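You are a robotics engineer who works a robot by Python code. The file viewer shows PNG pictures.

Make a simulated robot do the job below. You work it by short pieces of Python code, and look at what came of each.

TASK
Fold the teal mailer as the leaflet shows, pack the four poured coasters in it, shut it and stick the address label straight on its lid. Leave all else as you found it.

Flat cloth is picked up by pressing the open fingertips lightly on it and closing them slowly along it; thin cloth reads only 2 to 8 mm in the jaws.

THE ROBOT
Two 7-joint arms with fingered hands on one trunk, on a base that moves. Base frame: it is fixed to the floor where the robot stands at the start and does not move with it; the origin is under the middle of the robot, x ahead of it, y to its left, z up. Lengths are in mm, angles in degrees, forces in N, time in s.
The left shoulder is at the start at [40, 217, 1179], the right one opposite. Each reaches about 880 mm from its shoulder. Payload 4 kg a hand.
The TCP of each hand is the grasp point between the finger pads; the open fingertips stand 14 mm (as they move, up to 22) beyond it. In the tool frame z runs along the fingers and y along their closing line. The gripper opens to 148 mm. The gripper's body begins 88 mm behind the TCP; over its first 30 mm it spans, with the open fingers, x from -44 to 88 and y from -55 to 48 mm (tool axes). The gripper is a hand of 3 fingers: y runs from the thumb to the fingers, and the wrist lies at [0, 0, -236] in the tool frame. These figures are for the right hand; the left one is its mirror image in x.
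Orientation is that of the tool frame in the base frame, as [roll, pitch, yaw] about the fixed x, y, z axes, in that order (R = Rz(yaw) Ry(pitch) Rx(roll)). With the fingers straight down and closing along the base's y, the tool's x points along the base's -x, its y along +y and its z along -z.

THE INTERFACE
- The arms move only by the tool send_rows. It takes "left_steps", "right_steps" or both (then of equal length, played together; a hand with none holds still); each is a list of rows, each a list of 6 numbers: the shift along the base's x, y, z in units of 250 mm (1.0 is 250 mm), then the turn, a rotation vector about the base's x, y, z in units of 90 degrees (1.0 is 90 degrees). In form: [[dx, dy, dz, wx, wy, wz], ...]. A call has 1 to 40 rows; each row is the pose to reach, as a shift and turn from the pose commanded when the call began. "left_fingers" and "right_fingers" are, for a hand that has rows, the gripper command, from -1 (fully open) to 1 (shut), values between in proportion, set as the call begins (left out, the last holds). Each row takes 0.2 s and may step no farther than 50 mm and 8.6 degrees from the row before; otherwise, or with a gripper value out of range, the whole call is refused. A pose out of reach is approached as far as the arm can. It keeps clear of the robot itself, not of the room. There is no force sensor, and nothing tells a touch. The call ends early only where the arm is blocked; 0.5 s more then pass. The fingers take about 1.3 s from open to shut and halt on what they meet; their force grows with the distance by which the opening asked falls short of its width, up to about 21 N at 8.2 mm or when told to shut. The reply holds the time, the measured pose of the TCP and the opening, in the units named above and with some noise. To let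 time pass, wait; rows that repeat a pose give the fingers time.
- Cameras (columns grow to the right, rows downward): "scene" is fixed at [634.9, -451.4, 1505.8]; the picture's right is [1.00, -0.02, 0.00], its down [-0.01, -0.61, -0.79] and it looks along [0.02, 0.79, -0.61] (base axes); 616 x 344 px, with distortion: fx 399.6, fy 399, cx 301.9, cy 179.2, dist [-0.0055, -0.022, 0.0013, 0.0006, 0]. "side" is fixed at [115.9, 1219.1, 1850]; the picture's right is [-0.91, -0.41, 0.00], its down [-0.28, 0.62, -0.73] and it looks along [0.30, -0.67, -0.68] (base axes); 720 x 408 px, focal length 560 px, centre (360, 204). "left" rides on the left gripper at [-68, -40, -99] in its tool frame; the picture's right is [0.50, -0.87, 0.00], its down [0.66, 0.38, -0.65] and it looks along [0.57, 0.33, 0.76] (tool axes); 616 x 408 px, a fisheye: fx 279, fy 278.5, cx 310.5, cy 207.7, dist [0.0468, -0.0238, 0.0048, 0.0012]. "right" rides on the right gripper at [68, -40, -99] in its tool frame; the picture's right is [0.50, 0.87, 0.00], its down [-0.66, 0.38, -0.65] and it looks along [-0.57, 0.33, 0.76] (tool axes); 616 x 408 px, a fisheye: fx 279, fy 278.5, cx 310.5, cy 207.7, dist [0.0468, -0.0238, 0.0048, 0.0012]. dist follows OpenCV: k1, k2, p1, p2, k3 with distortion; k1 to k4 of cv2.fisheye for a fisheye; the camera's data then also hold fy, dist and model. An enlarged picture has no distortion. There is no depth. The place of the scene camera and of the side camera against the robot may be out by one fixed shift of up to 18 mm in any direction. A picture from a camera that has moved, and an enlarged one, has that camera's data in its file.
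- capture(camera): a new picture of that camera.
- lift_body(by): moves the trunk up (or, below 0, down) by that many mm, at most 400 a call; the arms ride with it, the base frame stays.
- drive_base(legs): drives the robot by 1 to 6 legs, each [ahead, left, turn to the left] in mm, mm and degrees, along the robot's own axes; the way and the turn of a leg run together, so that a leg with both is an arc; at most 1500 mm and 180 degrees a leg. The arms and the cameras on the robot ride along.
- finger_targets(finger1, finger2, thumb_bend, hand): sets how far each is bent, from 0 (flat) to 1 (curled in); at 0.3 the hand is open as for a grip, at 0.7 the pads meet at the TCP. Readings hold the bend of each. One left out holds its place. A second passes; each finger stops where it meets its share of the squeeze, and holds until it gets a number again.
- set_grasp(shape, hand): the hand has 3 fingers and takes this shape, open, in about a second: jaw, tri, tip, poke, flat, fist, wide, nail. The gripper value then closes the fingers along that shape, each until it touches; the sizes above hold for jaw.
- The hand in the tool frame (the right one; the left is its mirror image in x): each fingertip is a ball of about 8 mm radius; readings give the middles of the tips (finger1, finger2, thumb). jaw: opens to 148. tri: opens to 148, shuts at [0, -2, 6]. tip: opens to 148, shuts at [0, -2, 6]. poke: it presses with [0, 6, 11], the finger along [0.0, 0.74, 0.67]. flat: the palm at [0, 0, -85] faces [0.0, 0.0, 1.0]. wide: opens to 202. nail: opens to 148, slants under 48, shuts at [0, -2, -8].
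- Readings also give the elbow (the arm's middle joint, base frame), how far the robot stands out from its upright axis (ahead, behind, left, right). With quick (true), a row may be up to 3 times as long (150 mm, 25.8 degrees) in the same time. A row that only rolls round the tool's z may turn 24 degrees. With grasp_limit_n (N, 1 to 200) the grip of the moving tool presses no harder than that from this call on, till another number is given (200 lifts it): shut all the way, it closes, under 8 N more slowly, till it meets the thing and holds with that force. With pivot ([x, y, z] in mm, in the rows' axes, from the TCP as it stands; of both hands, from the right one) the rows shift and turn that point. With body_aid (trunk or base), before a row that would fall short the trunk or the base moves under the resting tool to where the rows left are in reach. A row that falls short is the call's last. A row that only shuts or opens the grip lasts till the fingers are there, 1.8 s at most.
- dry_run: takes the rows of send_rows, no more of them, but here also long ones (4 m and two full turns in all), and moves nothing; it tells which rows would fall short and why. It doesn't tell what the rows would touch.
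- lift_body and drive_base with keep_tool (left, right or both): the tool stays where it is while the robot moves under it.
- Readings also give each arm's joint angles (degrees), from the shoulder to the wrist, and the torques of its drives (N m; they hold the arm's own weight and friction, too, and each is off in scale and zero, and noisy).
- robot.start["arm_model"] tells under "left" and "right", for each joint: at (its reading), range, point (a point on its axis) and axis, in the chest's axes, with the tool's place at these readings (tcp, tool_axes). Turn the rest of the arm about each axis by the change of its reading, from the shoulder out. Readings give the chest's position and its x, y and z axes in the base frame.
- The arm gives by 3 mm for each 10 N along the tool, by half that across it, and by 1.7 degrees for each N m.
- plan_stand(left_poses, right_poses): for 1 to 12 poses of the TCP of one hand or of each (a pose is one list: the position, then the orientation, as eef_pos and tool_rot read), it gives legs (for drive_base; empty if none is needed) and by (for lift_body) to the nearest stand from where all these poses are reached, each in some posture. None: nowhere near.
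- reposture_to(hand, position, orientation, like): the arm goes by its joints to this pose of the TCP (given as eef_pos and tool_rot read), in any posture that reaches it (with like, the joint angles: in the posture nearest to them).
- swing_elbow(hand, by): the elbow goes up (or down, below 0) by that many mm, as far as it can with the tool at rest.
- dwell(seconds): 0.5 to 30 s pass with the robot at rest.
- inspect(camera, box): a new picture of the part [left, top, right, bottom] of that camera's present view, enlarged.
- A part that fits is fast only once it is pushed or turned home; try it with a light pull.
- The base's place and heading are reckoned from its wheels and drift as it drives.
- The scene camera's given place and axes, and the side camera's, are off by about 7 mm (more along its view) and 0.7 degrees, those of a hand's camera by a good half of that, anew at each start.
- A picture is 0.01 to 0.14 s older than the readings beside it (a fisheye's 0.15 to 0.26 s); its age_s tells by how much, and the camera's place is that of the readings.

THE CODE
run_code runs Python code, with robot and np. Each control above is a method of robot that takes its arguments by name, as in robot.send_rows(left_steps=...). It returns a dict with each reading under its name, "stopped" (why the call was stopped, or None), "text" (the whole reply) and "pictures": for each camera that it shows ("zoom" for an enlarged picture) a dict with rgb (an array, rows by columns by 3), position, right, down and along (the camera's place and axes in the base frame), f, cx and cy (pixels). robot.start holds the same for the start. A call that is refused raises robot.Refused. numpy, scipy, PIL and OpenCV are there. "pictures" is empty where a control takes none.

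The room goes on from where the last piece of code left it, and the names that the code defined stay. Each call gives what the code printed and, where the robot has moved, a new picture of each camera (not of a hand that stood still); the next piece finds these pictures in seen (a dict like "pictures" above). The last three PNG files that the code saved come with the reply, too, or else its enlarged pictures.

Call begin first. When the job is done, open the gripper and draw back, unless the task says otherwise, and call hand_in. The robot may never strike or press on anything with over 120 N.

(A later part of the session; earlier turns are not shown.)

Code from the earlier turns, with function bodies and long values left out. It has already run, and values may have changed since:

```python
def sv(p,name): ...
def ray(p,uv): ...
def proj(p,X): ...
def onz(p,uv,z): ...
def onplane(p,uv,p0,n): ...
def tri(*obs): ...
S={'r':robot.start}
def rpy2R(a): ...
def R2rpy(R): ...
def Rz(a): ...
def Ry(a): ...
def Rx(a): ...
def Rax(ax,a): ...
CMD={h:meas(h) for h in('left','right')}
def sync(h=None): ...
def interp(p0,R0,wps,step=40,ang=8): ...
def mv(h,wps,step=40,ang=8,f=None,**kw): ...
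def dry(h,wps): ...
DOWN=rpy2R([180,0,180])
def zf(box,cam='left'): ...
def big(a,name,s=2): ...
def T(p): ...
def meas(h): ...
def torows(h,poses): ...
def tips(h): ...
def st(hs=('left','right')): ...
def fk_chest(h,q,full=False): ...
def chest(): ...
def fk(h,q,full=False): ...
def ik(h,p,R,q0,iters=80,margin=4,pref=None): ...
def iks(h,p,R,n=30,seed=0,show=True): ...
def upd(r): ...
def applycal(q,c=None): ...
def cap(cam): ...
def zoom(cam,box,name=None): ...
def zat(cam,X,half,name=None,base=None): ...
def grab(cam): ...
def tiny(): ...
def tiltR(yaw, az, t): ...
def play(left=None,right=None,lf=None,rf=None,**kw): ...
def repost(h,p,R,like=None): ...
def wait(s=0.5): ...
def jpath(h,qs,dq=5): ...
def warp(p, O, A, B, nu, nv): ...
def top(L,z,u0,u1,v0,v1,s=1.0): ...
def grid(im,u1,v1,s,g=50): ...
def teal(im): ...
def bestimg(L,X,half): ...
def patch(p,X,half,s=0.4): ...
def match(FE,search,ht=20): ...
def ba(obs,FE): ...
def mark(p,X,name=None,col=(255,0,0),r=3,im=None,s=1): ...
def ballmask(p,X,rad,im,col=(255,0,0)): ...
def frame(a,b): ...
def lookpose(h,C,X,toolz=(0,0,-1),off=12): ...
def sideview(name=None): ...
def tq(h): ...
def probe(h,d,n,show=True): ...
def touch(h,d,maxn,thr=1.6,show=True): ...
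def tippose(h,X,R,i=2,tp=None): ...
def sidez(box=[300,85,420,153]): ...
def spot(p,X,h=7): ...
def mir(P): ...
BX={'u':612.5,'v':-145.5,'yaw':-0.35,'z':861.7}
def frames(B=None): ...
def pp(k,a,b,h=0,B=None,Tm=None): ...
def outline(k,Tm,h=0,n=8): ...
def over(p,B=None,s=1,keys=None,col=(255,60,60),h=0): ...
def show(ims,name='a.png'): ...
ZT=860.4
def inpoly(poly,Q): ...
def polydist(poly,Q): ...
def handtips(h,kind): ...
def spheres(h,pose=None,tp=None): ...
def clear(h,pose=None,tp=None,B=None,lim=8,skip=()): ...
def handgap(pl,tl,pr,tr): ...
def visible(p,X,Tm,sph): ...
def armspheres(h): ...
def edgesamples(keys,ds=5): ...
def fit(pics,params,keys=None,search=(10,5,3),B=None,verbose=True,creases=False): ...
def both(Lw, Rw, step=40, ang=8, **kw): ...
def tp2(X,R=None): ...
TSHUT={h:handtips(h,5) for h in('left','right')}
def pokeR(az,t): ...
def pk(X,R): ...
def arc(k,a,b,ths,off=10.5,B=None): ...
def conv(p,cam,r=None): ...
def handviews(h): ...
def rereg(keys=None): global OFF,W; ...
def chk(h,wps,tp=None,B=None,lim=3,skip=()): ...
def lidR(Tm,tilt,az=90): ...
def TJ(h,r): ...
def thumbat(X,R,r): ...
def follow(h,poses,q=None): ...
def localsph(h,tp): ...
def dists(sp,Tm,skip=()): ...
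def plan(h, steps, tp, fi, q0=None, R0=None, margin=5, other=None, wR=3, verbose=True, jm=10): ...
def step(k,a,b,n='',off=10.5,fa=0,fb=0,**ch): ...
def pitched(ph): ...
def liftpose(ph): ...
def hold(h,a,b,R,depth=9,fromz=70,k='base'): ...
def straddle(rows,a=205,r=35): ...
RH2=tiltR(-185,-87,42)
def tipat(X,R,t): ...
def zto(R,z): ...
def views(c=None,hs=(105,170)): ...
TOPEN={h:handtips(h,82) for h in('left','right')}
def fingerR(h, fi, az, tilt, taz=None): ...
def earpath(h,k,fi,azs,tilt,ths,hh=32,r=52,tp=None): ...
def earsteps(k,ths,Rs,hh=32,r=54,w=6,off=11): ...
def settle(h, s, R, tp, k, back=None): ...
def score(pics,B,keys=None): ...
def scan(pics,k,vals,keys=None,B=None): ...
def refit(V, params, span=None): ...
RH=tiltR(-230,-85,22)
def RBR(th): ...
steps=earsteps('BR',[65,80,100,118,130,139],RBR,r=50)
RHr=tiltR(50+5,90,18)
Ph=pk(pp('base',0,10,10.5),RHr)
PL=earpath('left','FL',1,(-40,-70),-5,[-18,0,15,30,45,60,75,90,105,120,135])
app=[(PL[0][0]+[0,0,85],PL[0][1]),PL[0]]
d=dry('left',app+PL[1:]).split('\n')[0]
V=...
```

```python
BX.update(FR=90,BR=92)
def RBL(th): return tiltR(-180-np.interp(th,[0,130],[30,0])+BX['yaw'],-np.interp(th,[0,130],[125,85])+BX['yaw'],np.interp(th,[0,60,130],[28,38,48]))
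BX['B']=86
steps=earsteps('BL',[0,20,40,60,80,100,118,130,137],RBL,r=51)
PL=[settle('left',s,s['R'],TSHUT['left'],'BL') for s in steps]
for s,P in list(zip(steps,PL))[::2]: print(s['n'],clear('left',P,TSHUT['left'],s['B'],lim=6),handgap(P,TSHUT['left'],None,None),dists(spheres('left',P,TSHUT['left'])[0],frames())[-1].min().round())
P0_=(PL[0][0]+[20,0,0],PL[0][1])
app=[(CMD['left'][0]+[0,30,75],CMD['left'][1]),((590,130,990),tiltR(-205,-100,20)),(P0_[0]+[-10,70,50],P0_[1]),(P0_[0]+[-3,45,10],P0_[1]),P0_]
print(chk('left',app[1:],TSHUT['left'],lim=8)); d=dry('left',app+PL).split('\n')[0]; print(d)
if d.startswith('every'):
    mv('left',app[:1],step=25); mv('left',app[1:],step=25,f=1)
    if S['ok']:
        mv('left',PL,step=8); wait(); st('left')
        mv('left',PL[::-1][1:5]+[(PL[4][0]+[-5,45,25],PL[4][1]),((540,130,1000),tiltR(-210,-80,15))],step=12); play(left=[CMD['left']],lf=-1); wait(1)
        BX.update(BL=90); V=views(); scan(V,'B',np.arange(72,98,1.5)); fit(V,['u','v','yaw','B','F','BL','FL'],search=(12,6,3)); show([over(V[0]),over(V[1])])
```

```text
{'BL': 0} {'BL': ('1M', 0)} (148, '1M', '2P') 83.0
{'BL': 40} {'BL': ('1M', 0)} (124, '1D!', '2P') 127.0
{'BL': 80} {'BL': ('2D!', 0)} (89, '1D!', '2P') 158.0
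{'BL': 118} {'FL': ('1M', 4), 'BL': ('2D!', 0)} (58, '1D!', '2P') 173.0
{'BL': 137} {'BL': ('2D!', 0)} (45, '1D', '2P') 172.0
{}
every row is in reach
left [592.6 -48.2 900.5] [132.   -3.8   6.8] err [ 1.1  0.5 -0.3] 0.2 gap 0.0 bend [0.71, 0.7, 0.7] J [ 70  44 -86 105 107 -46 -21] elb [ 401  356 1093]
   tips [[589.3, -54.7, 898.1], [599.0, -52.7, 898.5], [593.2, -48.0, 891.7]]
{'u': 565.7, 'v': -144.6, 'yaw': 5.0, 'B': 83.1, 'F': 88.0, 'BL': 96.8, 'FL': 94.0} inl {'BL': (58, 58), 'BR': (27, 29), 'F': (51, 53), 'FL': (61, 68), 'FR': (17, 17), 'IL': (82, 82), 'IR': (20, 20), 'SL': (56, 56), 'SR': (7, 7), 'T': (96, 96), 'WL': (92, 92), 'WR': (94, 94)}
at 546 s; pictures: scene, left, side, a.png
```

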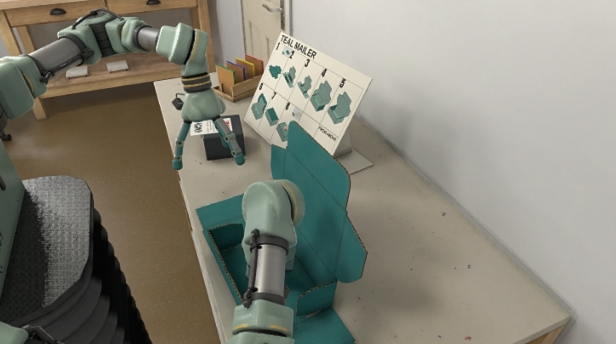

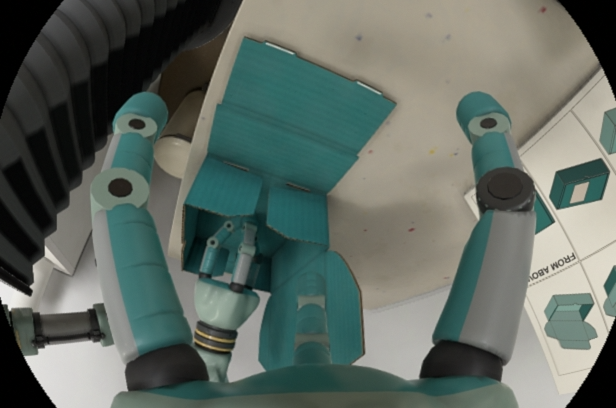

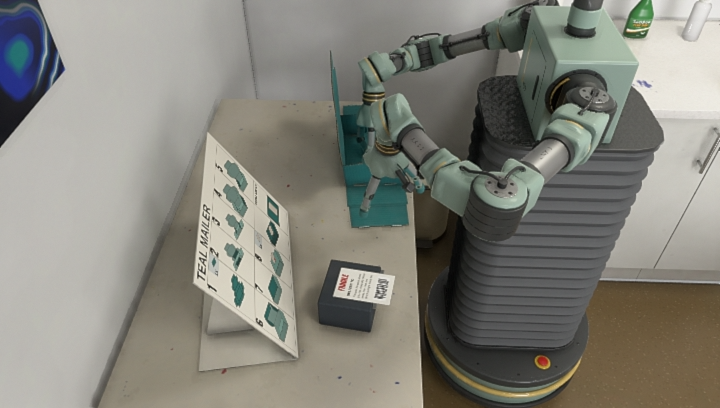

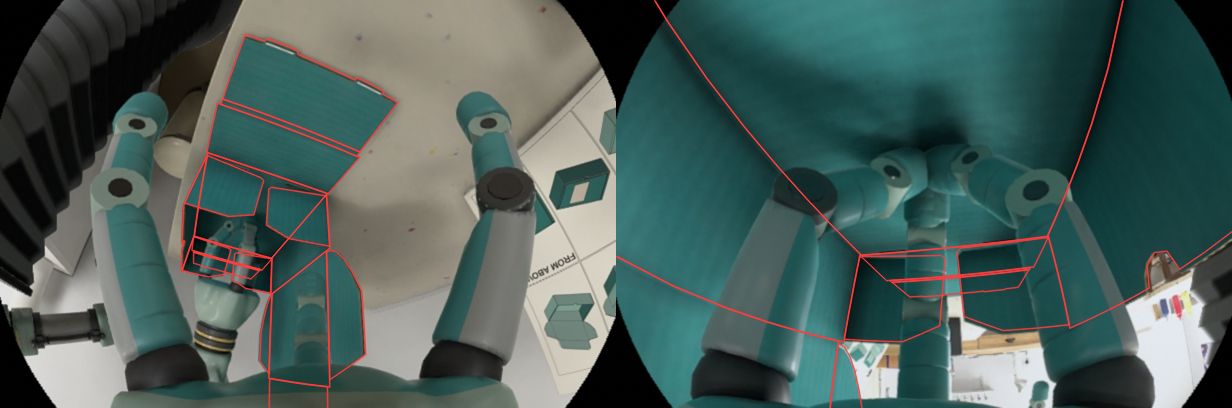

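```python
mv('right',[pk(tips('right')[2]+[0,-5,45],RHr),pk(pp('base',-25,0,125),RHr)],step=20)
V=views(); fit(V,['u','v','yaw','B','F','BL','FL','FR','BR'])
RRp=Rz(90+BX['yaw'])@DOWN; G=pp('F',-76.3-44,18,0); G0=G+Rz(BX['yaw'])@[-2,0,6]
w=[(G0+[0,0,70],RRp),(G0,RRp)]
print(chk('right',w,TJ('right',25),lim=6))
mv('right',w[:1],f=0.55,step=25); mv('right',w[1:],step=12); wait()
# left hand: thumb low beside the flap's far edge
yw=BX['yaw']
def RstrL(tilt): return tiltR(-180+yw,-90+yw,tilt)
XL=pp('base',-35,300,0); XL[2]=ZT+14
w=[thumbat(XL+[0,10,70],RstrL(35),35),thumbat(XL,RstrL(55),35)]
print(chk('left',w,TJ('left',35),lim=8),dry('left',w).split('\n')[0],w[-1][0])
sp,nm=spheres('left',w[-1],TJ('left',35)); print('hand reaches v',(sp[:,1]+sp[:,3]).max(),'wrist',sp[nm=='body'][-1])
```

```text
{'u': 565.4, 'v': -145.0, 'yaw': 4.9, 'B': 83.0, 'F': 88.2, 'BL': 95.9, 'FL': 93.5, 'FR': 84.7, 'BR': 100.3} inl {'BL': (44, 44), 'BR': (57, 57), 'F': (55, 55), 'FL': (45, 46), 'FR': (25, 25), 'IL': (73, 75), 'IR': (15, 15), 'SL': (53, 53), 'SR': (4, 5), 'T': (90, 90), 'WL': (63, 67), 'WR': (99, 99)}
{'F': ('2D!', 3, [484.0, -134.0, 941.0])}
{'table': ('tD!', 5, [506.0, 136.0, 907.0])} every row is in reach [506.  135.8 906.5]
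hand reaches v 380.3849443005572 wrist [ 489.3  328.4 1041.9   52. ]
at 552 s; pictures: scene, right, side, 777_zoom.png, 779_zoom.png
```

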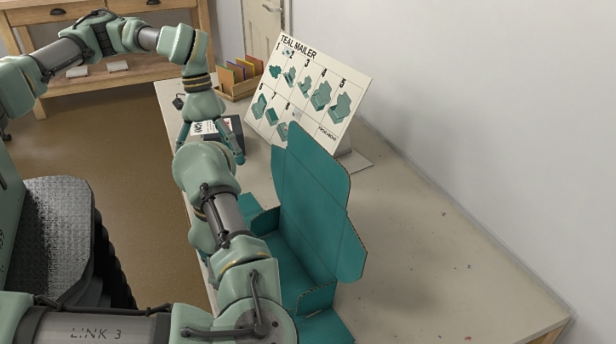

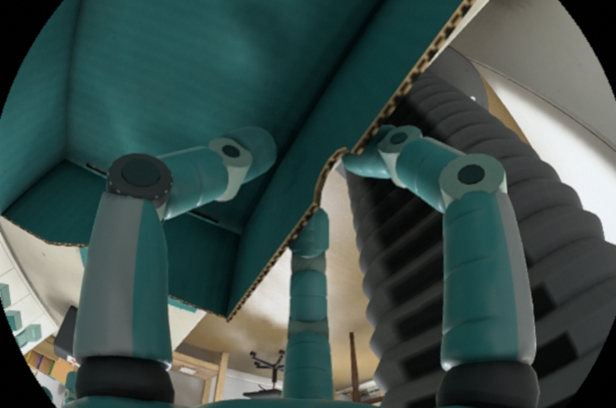

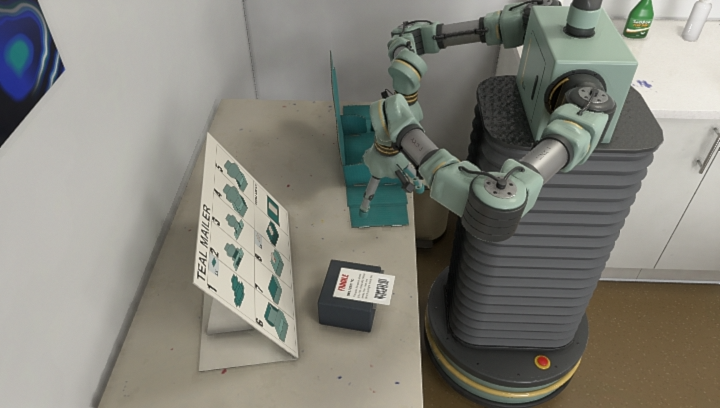

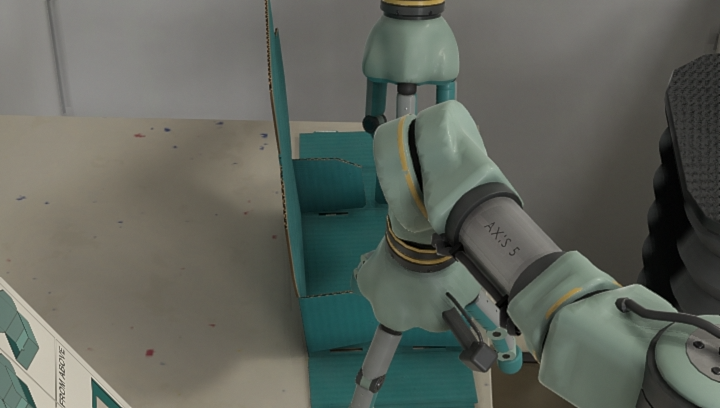

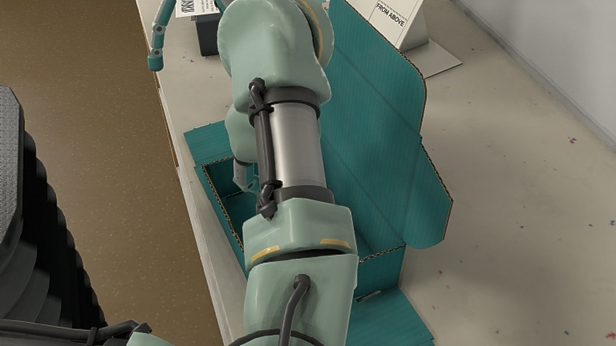

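```python
w=[thumbat(XL+[0,10,70],RstrL(35),35),thumbat(XL,RstrL(50),35)]
mv('left',w,f=0.26,step=20); st('left')
BX0=dict(BX); piv=pp('base',77.5,0,-1.2)
play(right=[CMD['right']]*3,rf=1); wait()
def tippose_(ph,G0,R):
    Rr=pitched(ph)[1]; return (piv+Rr@(G0-piv),Rr@R)
mv('right',[tippose_(p,G0,RRp) for p in range(2,18,3)],step=6); wait(); st('right')
BX.update(pitched(17)[0]); BX['roll']=0
V=views(); fit(V,['u','v','z','yaw','pitch','roll','SL','B','F'],search=(12,8,5,3)); show([over(V[0]),over(V[2])]); print(pp('IL',-35,269),tips('left')[2])
```

```text
left [505.5 131.9 902.9] [129.8   0.2   4.9] err [-0.7 -1.1 -2.2] 0.3 gap 55.2 bend [0.56, 0.56, 0.55] J [ 63  72 -82 110 138 -54 -55] elb [ 262  462 1135]
   tips [[476.6, 113.1, 913.4], [537.1, 119.0, 912.3], [503.9, 150.2, 872.6]]
right [ 508.3 -130.7  954.5] [163.1   0.3 -85.1] err [ 2.1  1.4 -0.9] 0.3 gap 3.9 bend [0.71, 0.71, 0.68] J [  80   16  -77   96  147 -133  -55] elb [ 476 -387 1135]
   tips [[503.6, -135.6, 951.8], [503.1, -126.6, 951.9], [516.2, -130.1, 947.7]]
{'u': 569.8, 'v': -145.9, 'z': 885.5, 'yaw': 5.2, 'pitch': 16.7, 'roll': -0.1, 'SL': -0.5, 'B': 83.3, 'F': 91.0} inl {'BL': (79, 87), 'BR': (49, 49), 'F': (59, 60), 'FL': (41, 42), 'FR': (15, 15), 'IL': (59, 63), 'IR': (24, 25), 'SL': (69, 69), 'SR': (28, 28), 'T': (111, 112), 'WL': (85, 85), 'WR': (95, 95)}
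[511.5 118.9 893.7] [503.5 150.6 872.8]
at 561 s; pictures: scene, right, left, side, a.png
```

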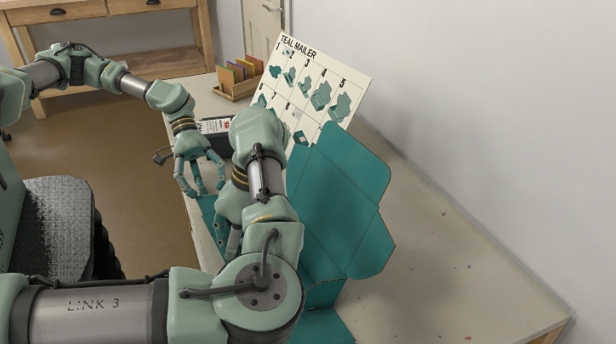

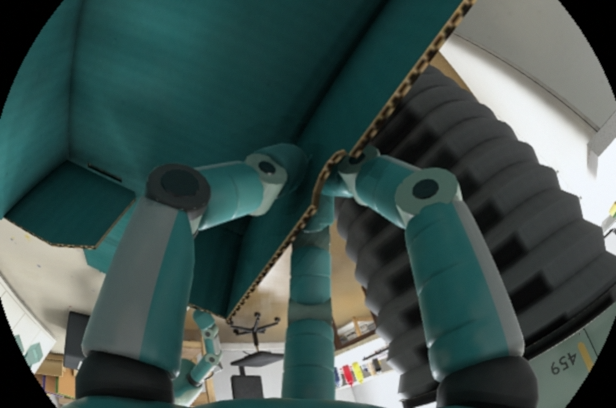

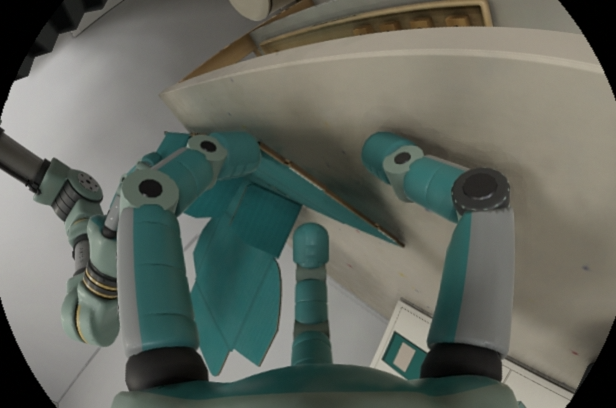

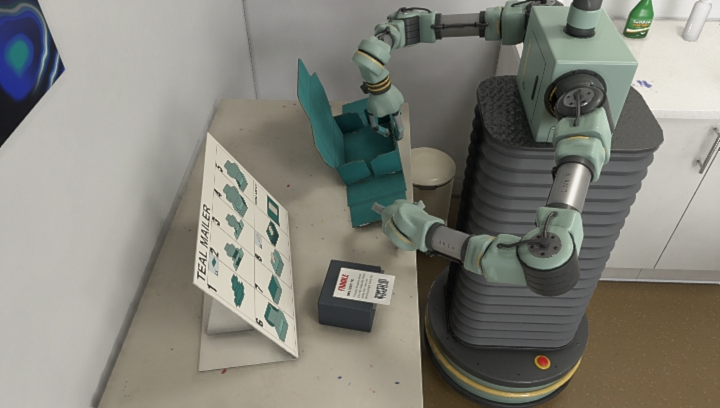

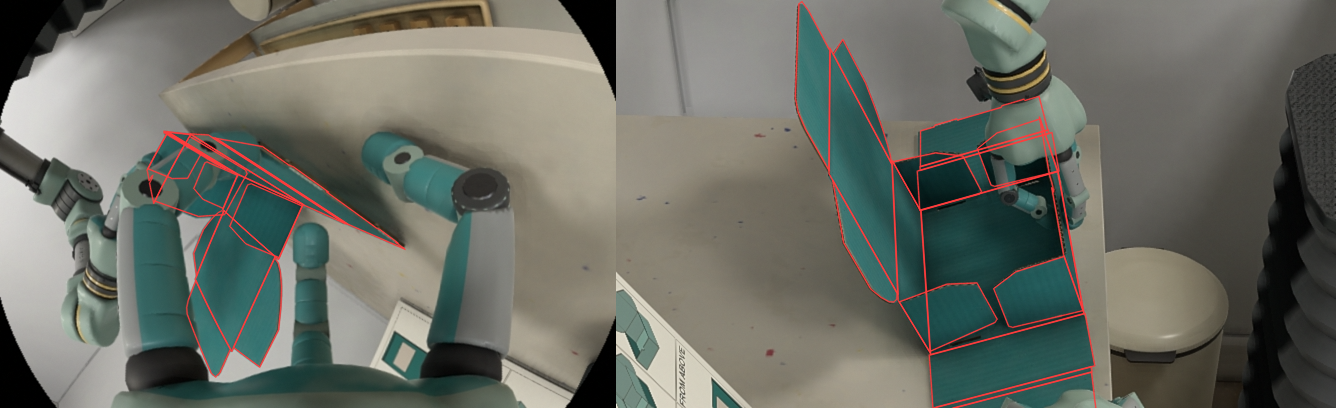

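```python
X1=pp('base',-30,247,0,B=BX0); X1[2]=ZT+18
w=[thumbat(XL+[2,-10,5],RstrL(54),35),thumbat(X1,RstrL(58),35)]
print(chk('left',w,TJ('left',35),lim=4)); mv('left',w,step=8); st('left')
mv('right',[tippose_(p,G0,RRp) for p in (14,11,8,5,2,0.3)],step=6); wait()
play(right=[CMD['right']]*3,rf=0.5); mv('right',(CMD['right'][0]+[0,0,65],RRp),step=15)
BX.update(BX0); BX.update(pitch=0,roll=0,SL=10)
RHr=tiltR(50+5,95,16); Ph=pk(pp('base',0,-25,10.5),RHr); print(clear('right',Ph,TSHUT['right'],lim=15))
hold('right',0,-25,RHr,depth=7,fromz=105); st()
V=views(); fit(V,['u','v','yaw','SL','PL','B','F'],search=(10,5,3)); show([over(V[0]),over(V[2])])
```

```text
{'IL': ('tM', -1, [514.0, 91.0, 911.0])}
left [514.6  84.5 908.8] [122.1   0.1   4.8] err [-0.8 -0.6 -2.5] 0.2 gap 55.2 bend [0.56, 0.56, 0.55] J [ 61  68 -83 110 142 -48 -62] elb [ 282  450 1114]
   tips [[485.5, 67.3, 921.4], [546.0, 72.9, 920.3], [513.4, 98.6, 876.3]]
{'base': ('tD!', -1), 'table': ('tD!', 2)}
left [514.5  83.8 908.6] [122.1   0.1   4.8] err [-0.9 -1.3 -2.7] 0.2 gap 55.1 bend [0.56, 0.56, 0.55] J [ 61  67 -83 110 143 -48 -62] elb [ 283  449 1116]
   tips [[485.4, 66.6, 921.2], [545.9, 72.2, 920.1], [512.2, 98.5, 874.8]]
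right [ 569.3 -170.5  879.4] [ 169.6   12.4 -126.2] err [1.6 1.  8.4] 0.2 gap 0.3 bend [0.71, 0.7, 0.7] J [  59   28  -61  102  112 -114  -44] elb [ 420 -462 1039]
   tips [[562.5, -170.3, 873.4], [568.8, -163.2, 874.7], [573.8, -172.4, 873.1]]
{'u': 566.6, 'v': -144.3, 'yaw': 5.1, 'SL': 8.9, 'PL': 3.7, 'B': 84.2, 'F': 90.7} inl {'BL': (52, 60), 'BR': (26, 28), 'F': (118, 118), 'FL': (85, 87), 'FR': (7, 7), 'IL': (74, 74), 'IR': (38, 38), 'SL': (55, 55), 'SR': (34, 34), 'T': (96, 96), 'WL': (86, 87), 'WR': (64, 67)}
at 575 s; pictures: scene, right, left, side, a.png
```

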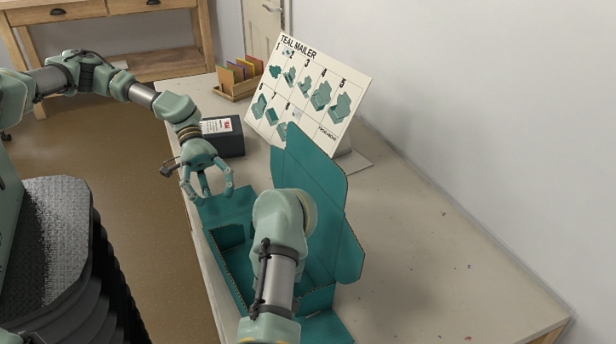

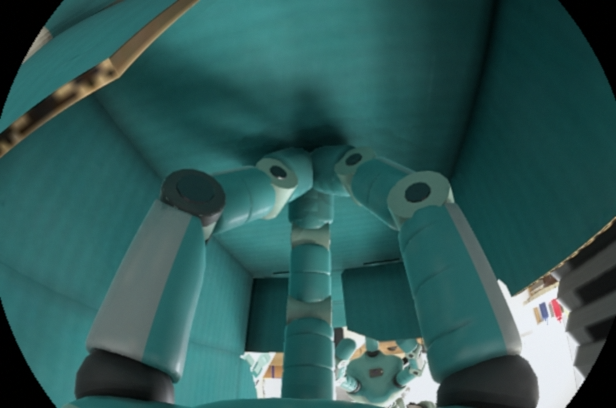

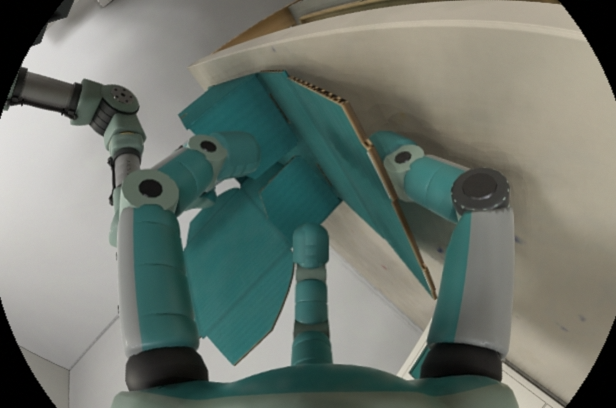

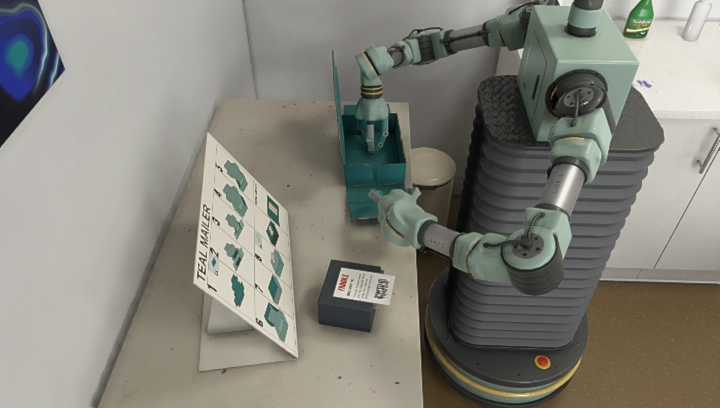

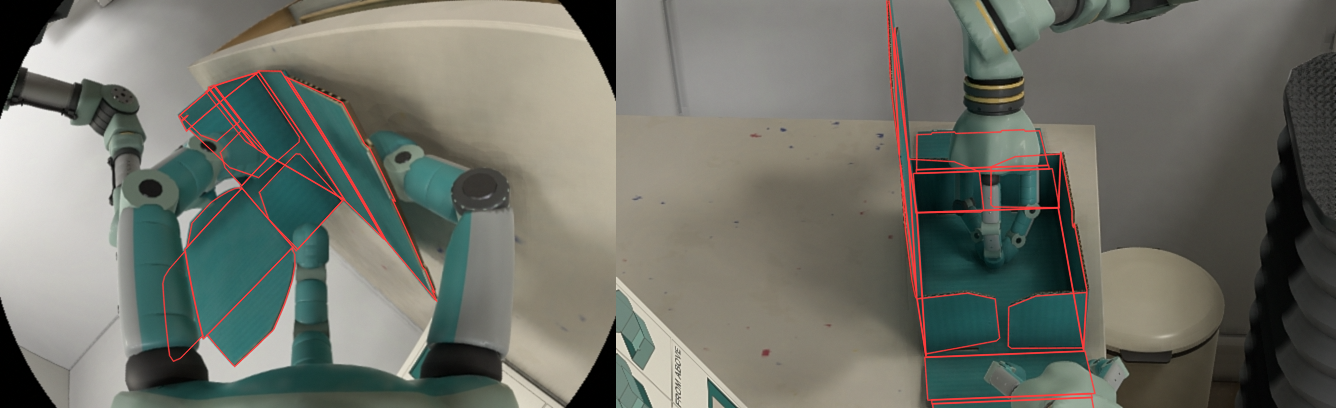

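```python
def raise_side(h,rows,r=35):
    s_='L' if h=='left' else 'R'; sg=1 if h=='left' else -1; out=[]
    for th,de,a,b,rel in rows:
        Bb=dict(BX); Bb.update({'S'+s_:th,'P'+s_:de/2,'I'+s_:de/2}); Tm=frames(Bb)
        R=Tm['I'+s_][0]@tiltR(-180 if sg>0 else 0,-90*sg,rel); P=thumbat(pp('I'+s_,a,b*sg,-10.5,Tm=Tm),R,r); out.append(P)
        o=[None,None,None,None]; o[0 if sg>0 else 2]=P; o[1 if sg>0 else 3]=TJ(h,r)
        print(th,clear(h,P,TJ(h,r),Bb,lim=4),handgap(*o))
    return out
PL=raise_side('left',[(14,5,-28,240,72),(24,7,-25,232,82),(36,8,-20,226,88),(50,8,-15,224,92),(64,8,-12,224,98),(78,8,-10,224,103),(89,8,-10,224,108)])
print(dry('left',PL).split('\n')[0],follow('left',PL[::2]))
mv('left',PL,step=8,ang=4); wait(); st('left')
BX.update(SL=88,PL=4,IL=4); V=views(); fit(V,['u','v','yaw','SL','PL','B','F'],search=(10,5,3)); show([over(V[2]),over(V[3])])
```

```text
14 {'IL': ('tM', 0)} (189, '2D!', '2P')
24 {'IL': ('tD!', 0)} (175, '2D!', '2P')
36 {'IL': ('tD!', 0)} (157, '2D!', '2P')
50 {'IL': ('tD!', 0)} (136, '2D!', '2P')
64 {'IL': ('tD!', 0)} (116, '2D!', '2P')
78 {'IL': ('tD!', 0)} (91, '2D!', '2P')
89 {'IL': ('tD!', 0)} (70, '2D!', '2P')
every row is in reach [([67, 65, -87, 111, 135, -48, -51], 0, 0), ([80, 59, -91, 115, 122, -54, -26], 0, 0), ([95, 44, -98, 115, 117, -70, 3], 0, 0), ([101, 27, -101, 107, 122, -83, 18], 0, 0)]
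left [547.3 -54.1 979.4] [168.8   0.3   5.4] err [-1.1 -1.6 -1.9] 0.5 gap 54.0 bend [0.56, 0.56, 0.56] J [ 104   26 -105  108  122  -79   18] elb [ 464  256 1268]
   tips [[518.7, -76.0, 977.4], [579.2, -69.2, 976.8], [544.4, -20.4, 966.6]]
{'u': 567.0, 'v': -143.6, 'yaw': 5.0, 'SL': 89.5, 'PL': 2.8, 'B': 84.3, 'F': 91.3} inl {'BL': (8, 11), 'BR': (24, 29), 'F': (78, 78), 'FL': (31, 33), 'FR': (8, 8), 'IL': (120, 120), 'IR': (19, 19), 'SL': (57, 57), 'SR': (33, 33), 'T': (93, 93), 'WL': (72, 72), 'WR': (57, 57)}
at 581 s; pictures: scene, left, side, a.png
```

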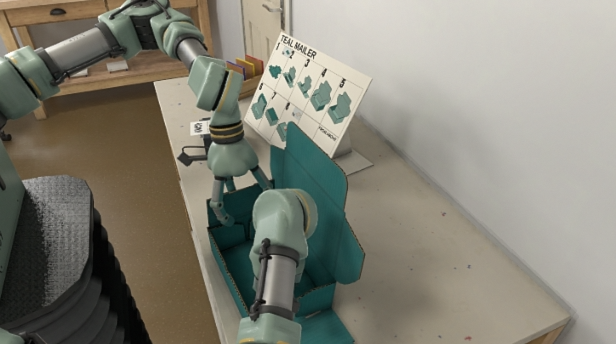

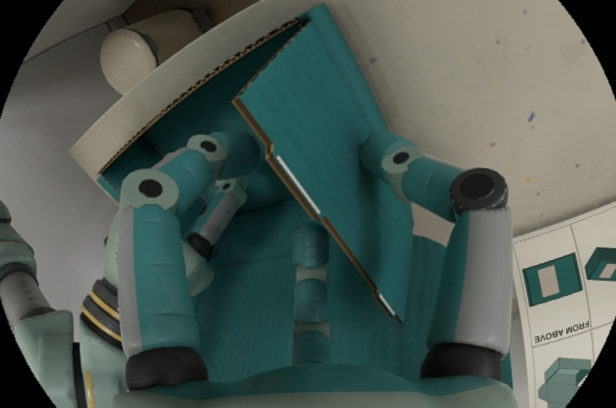

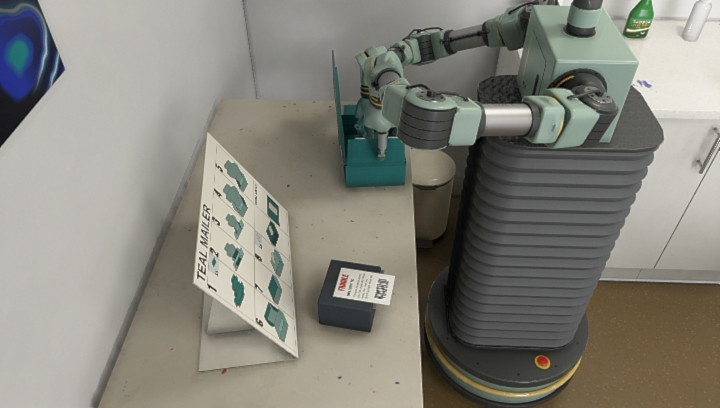

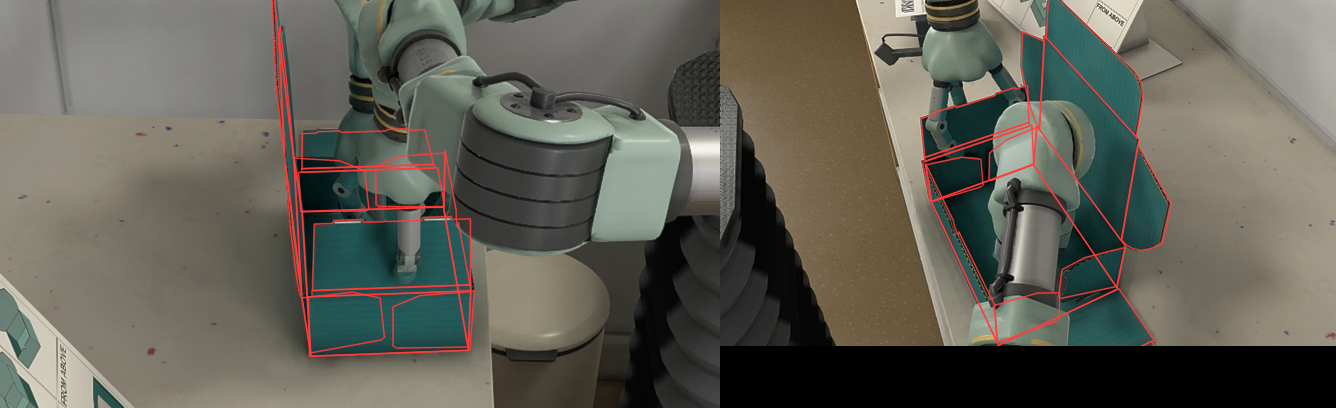

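```python
back=PL[::-1][1:4]
mv('left',back,step=10,ang=5); P,R=CMD['left']; mv('left',(P-R[:,2]*75,R),step=15); wait()
BX.update(SL=55,PL=0,IL=0); V=views(); scan(V,'SL',np.arange(40,76,2.)); fit(V,['u','v','yaw','SL','PL','BL','FL'],search=(6,3)); show([over(V[0]),over(V[3])])
def split(psi):
    P=min(psi*0.56,92); return P,psi-P
def roll(h,Sang,psi,tilt,d=48,Dmax=66,gap=0.5,PI=None):
    s_='L' if h=='left' else 'R'; sg=1 if h=='left' else -1; Bb=dict(BX); P_,I_=PI or split(psi); Bb.update({'S'+s_:Sang,'P'+s_:P_,'I'+s_:I_}); Tm=frames(Bb)
    Xf=pp('I'+s_,0,(199+d)*sg,-10.5,Tm=Tm); R=Tm['base'][0]@tiltR(-180 if sg>0 else 0,-90*sg,tilt)
    n=Tm['S'+s_][0][:,2]; p0=pp('S'+s_,0,150*sg,-10.5-gap,Tm=Tm); D=((p0-Xf)@n)/(-R[:,1]@n)
    if psi<60 or D<Dmax and psi<100: D=Dmax
    r=D/1.5; return (Xf-R@np.array([0,r/2,6]),R),r,Bb
ROWS=[(50,0,66),(62,3,63),(76,6,58),(90,10,52),(90,30,46),(90,50,40),(90,70,34),(90,85,29),(90,100,22),(90,115,14),(90,130,8),(90,145,4),(90,160,1),(90,170,0),(90,180,0)]
for row in ROWS:
    P,r,Bb=roll('left',*row); print(row,round(r,1),clear('left',P,TJ('left',r),Bb,lim=4),handgap(P,TJ('left',r),None,None))
```

```text
{'u': 566.6, 'v': -146.1, 'yaw': 5.0, 'SL': 56.8, 'PL': 1.7, 'BL': 95.4, 'FL': 91.4} inl {'BL': (40, 40), 'BR': (32, 32), 'F': (75, 75), 'FL': (41, 47), 'FR': (10, 16), 'IL': (129, 130), 'IR': (16, 16), 'SL': (57, 58), 'SR': (32, 32), 'T': (98, 98), 'WL': (98, 100), 'WR': (49, 49)}
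(50, 0, 66) 44.0 {'IL': ('1D!', 0)} (193, '2D!', '2P')
(62, 3, 63) 44.0 {'IL': ('1D!', 0)} (174, '2D!', '2P')
(76, 6, 58) 44.0 {'IL': ('2D!', 0)} (148, '2D!', '2P')
(90, 10, 52) 44.0 {'IL': ('2D!', 0)} (118, '2D!', '2P')
(90, 30, 46) 44.0 {'IL': ('1D!', 0)} (100, '2D!', '2P')
(90, 50, 40) 44.0 {'IL': ('2D!', 0)} (83, '2D!', '2P')
(90, 70, 34) 45.8 {'SL': ('tD!', 1), 'PL': ('tD!', 3), 'IL': ('1D!', 0)} (68, '2D!', '2P')
(90, 85, 29) 48.1 {'SL': ('tD!', 1), 'IL': ('2D!', 0)} (60, '2D!', '2P')
(90, 100, 22) 47.4 {'SL': ('tD!', 1), 'IL': ('1D!', 0)} (53, '2D!', '2P')
(90, 115, 14) 44.8 {'SL': ('tD!', 1), 'IL': ('1D!', 0)} (51, '2D!', '2P')
(90, 130, 8) 41.2 {'SL': ('tD!', 1), 'IL': ('2D!', 0)} (55, '2D', '2P')
(90, 145, 4) 36.1 {'SL': ('tD!', 1), 'IL': ('1D!', 0)} (58, '2M', '2P')
(90, 160, 1) 29.5 {'SL': ('tD!', 1), 'IL': ('1D!', 0)} (63, '2M', '2P')
(90, 170, 0) 24.4 {'SL': ('tD!', 1), 'IL': ('1D!', 0)} (65, 'palm', '2P')
(90, 180, 0) 19.0 {'FL': ('1D!', 3), 'BL': ('2D!', -1), 'SL': ('tD!', 1), 'IL': ('1D!', 0)} (70, 'palm', '2P')
at 586 s; pictures: scene, left, side, a.png
```

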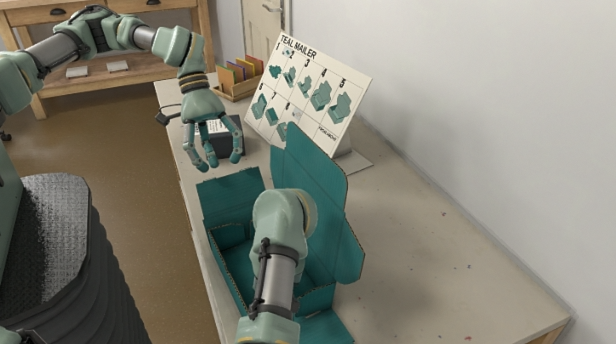

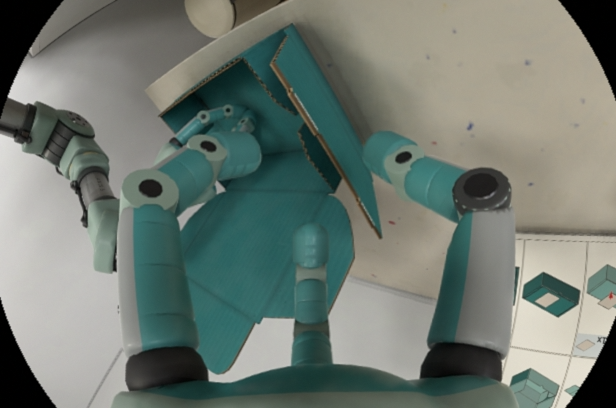

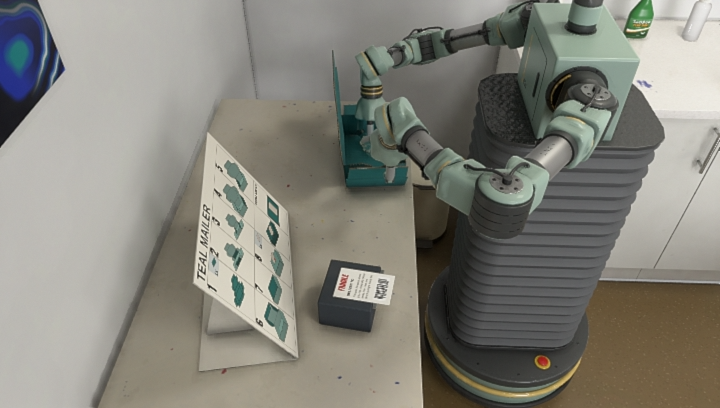

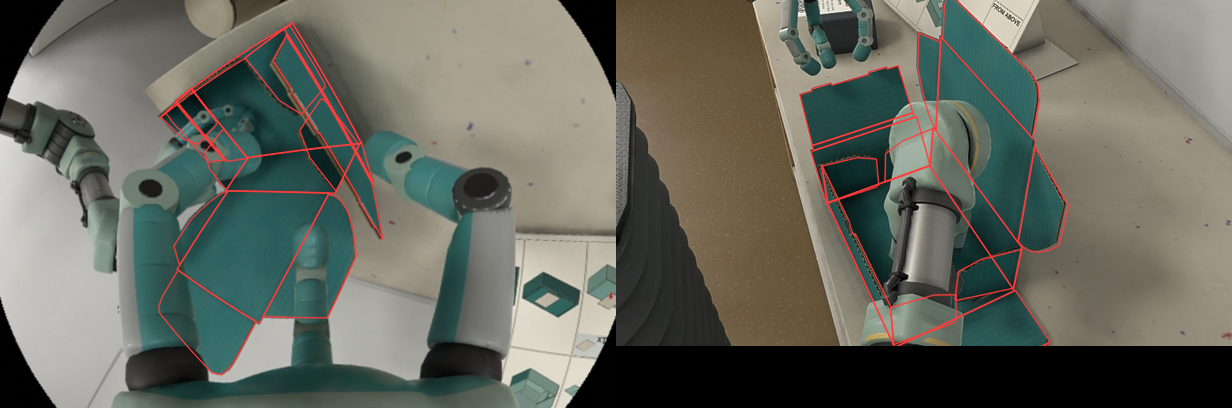

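```python
def fofr(r): return float(np.clip((45-r)/37.3,-1,1))
PL=[roll('left',*row,Dmax=70)[0] for row in ROWS[:9]]
P,R=PL[0]; out=R@np.array([0,0,-1.]); yv=Rz(BX['yaw'])@np.array([0,1.,0])
app=[(CMD['left'][0]+yv*45+[0,0,0],CMD['left'][1]),(P+yv*42+[0,0,25],R),(P+yv*22,R)]
print(chk('left',app+[PL[0]],TJ('left',47),lim=5)); d=dry('left',app+PL).split('\n')[0]; print(d, follow('left',app))
mv('left',app,step=15,f=fofr(47)); st('left')
mv('left',PL[:4],step=8,ang=4); wait(); BX.update(SL=90,PL=6,IL=4); V=views(); fit(V,['u','v','yaw','SL','PL'],search=(8,4,3))
mv('left',PL[4:8],step=8,ang=4); wait(); st('left')
BX.update(SL=90,PL=50,IL=35); V=views(); fit(V,['u','v','yaw','SL','PL','IL'],search=(8,4,3)); show([over(V[0]),over(V[1])]); show([V[2],V[3]],'b.png')
```

```text
{}
every row is in reach [([92, 64, -88, 115, 133, -76, -16], 0, 0), ([56, 68, -72, 99, 160, -61, -69], 0, 0), ([58, 65, -79, 98, 161, -56, -74], 0, 0)]
left [544.5  97.8 933.4] [114.1   0.2   5. ] err [-0.6 -1.1 -1.5] 0.2 gap 77.8 bend [0.49, 0.49, 0.49] J [ 54  65 -73 100 158 -56 -72] elb [ 285  442 1103]
   tips [[505.5, 79.1, 953.1], [587.2, 86.1, 952.0], [542.8, 111.7, 888.5]]
{'u': 566.5, 'v': -145.8, 'yaw': 4.9, 'SL': 88.5, 'PL': 11.1} inl {'BL': (10, 11), 'BR': (30, 32), 'F': (90, 90), 'FL': (30, 33), 'FR': (3, 3), 'IL': (80, 80), 'IR': (26, 26), 'SL': (40, 40), 'SR': (33, 33), 'T': (98, 98), 'WL': (83, 83), 'WR': (53, 58)}
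left [557.5 -57.6 948.6] [150.8   0.3   4.8] err [-1.3 -1.1 -0.1] 0.4 gap 78.0 bend [0.49, 0.49, 0.49] J [ 90  36 -99 111 109 -62   4] elb [ 446  316 1201]
   tips [[518.4, -84.5, 955.2], [599.4, -76.9, 954.7], [553.8, -19.7, 920.9]]
{'u': 567.0, 'v': -145.2, 'yaw': 5.0, 'SL': 91.5, 'PL': 78.6, 'IL': 1.3} inl {'BL': (16, 17), 'BR': (25, 28), 'F': (77, 77), 'FL': (18, 23), 'FR': (4, 4), 'IL': (89, 92), 'IR': (15, 15), 'SL': (49, 49), 'SR': (32, 32), 'T': (92, 92), 'WL': (62, 62), 'WR': (50, 50)}
at 598 s; pictures: scene, left, side, a.png, b.png
```

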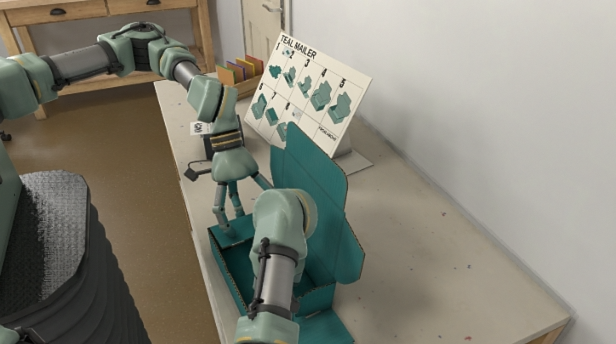

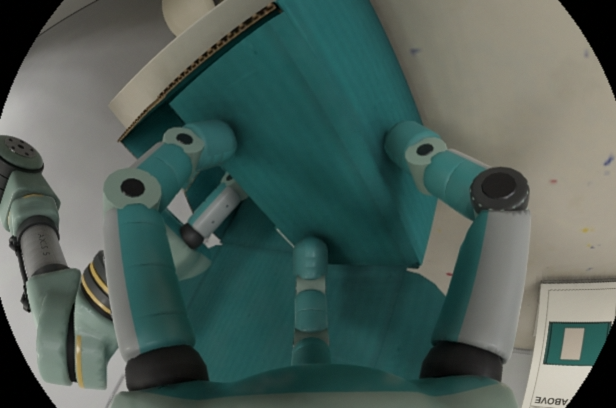

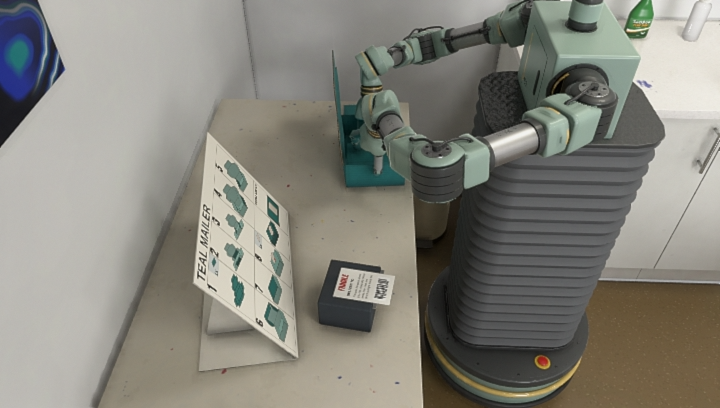

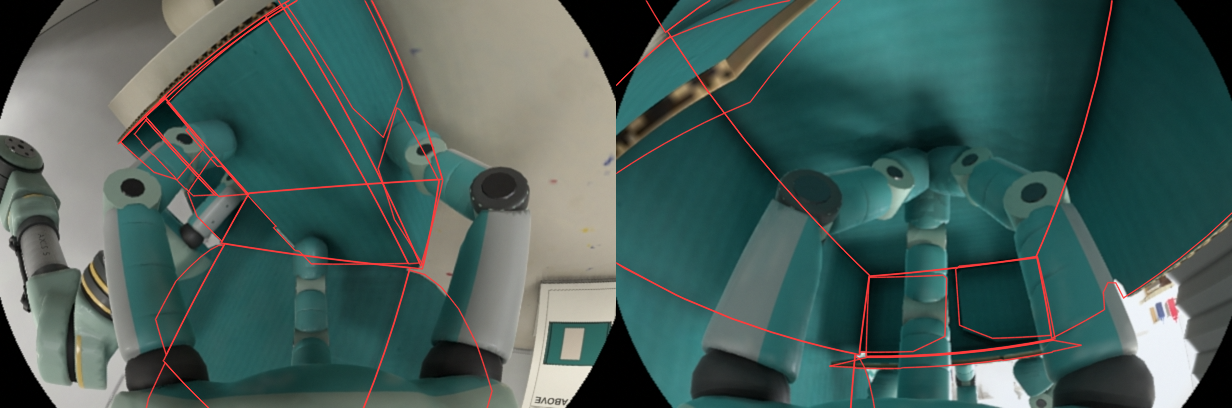

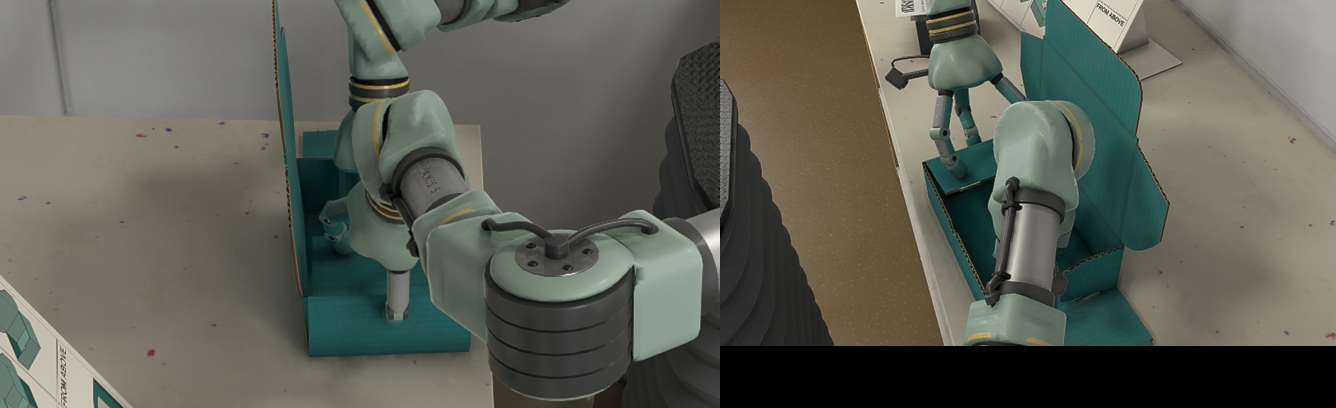

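```python
def split(psi):
    P=min(psi*0.96,97); return P,psi-P
def rollgo(h,rows,**kw):
    for row in rows:
        P,r,Bb=roll(h,*row,Dmax=70,**kw); mv(h,P,step=5,ang=3,f=fofr(r))
        if not S['ok']: return
    wait(); st(h); return Bb
Bb=rollgo('left',[(90,92,26),(90,100,22),(90,108,18),(90,116,14),(90,124,11),(90,132,8)])
BX.update(Bb); V=views(); fit(V,['u','v','yaw','SL','PL','IL'],search=(8,4,3)); show([over(V[0],keys=['IL','PL','SL']),over(V[1],keys=['IL','PL','SL'])]); show([zat('scene',pp('PL',-30,195),50),zat('left',pp('PL',-70,195),60)],'b.png')
```

```text
left [559.7 -57.6 915. ] [171.7   0.    4.9] err [ 0.4 -1.5  1.4] 0.3 gap 62.3 bend [0.54, 0.53, 0.53] J [  96   22 -109  104  113  -76   17] elb [ 482  236 1235]
   tips [[529.3, -81.5, 913.1], [595.2, -74.6, 912.1], [556.2, -19.1, 903.9]]
{'u': 566.1, 'v': -144.6, 'yaw': 5.0, 'SL': 92.1, 'PL': 93.7, 'IL': 33.8} inl {'BL': (14, 15), 'BR': (20, 20), 'F': (80, 81), 'FL': (18, 22), 'FR': (7, 8), 'IL': (54, 60), 'IR': (12, 12), 'SL': (57, 58), 'SR': (33, 33), 'T': (16, 16), 'WL': (30, 30), 'WR': (42, 42)}
at 604 s; pictures: scene, left, side, a.png, b.png
```

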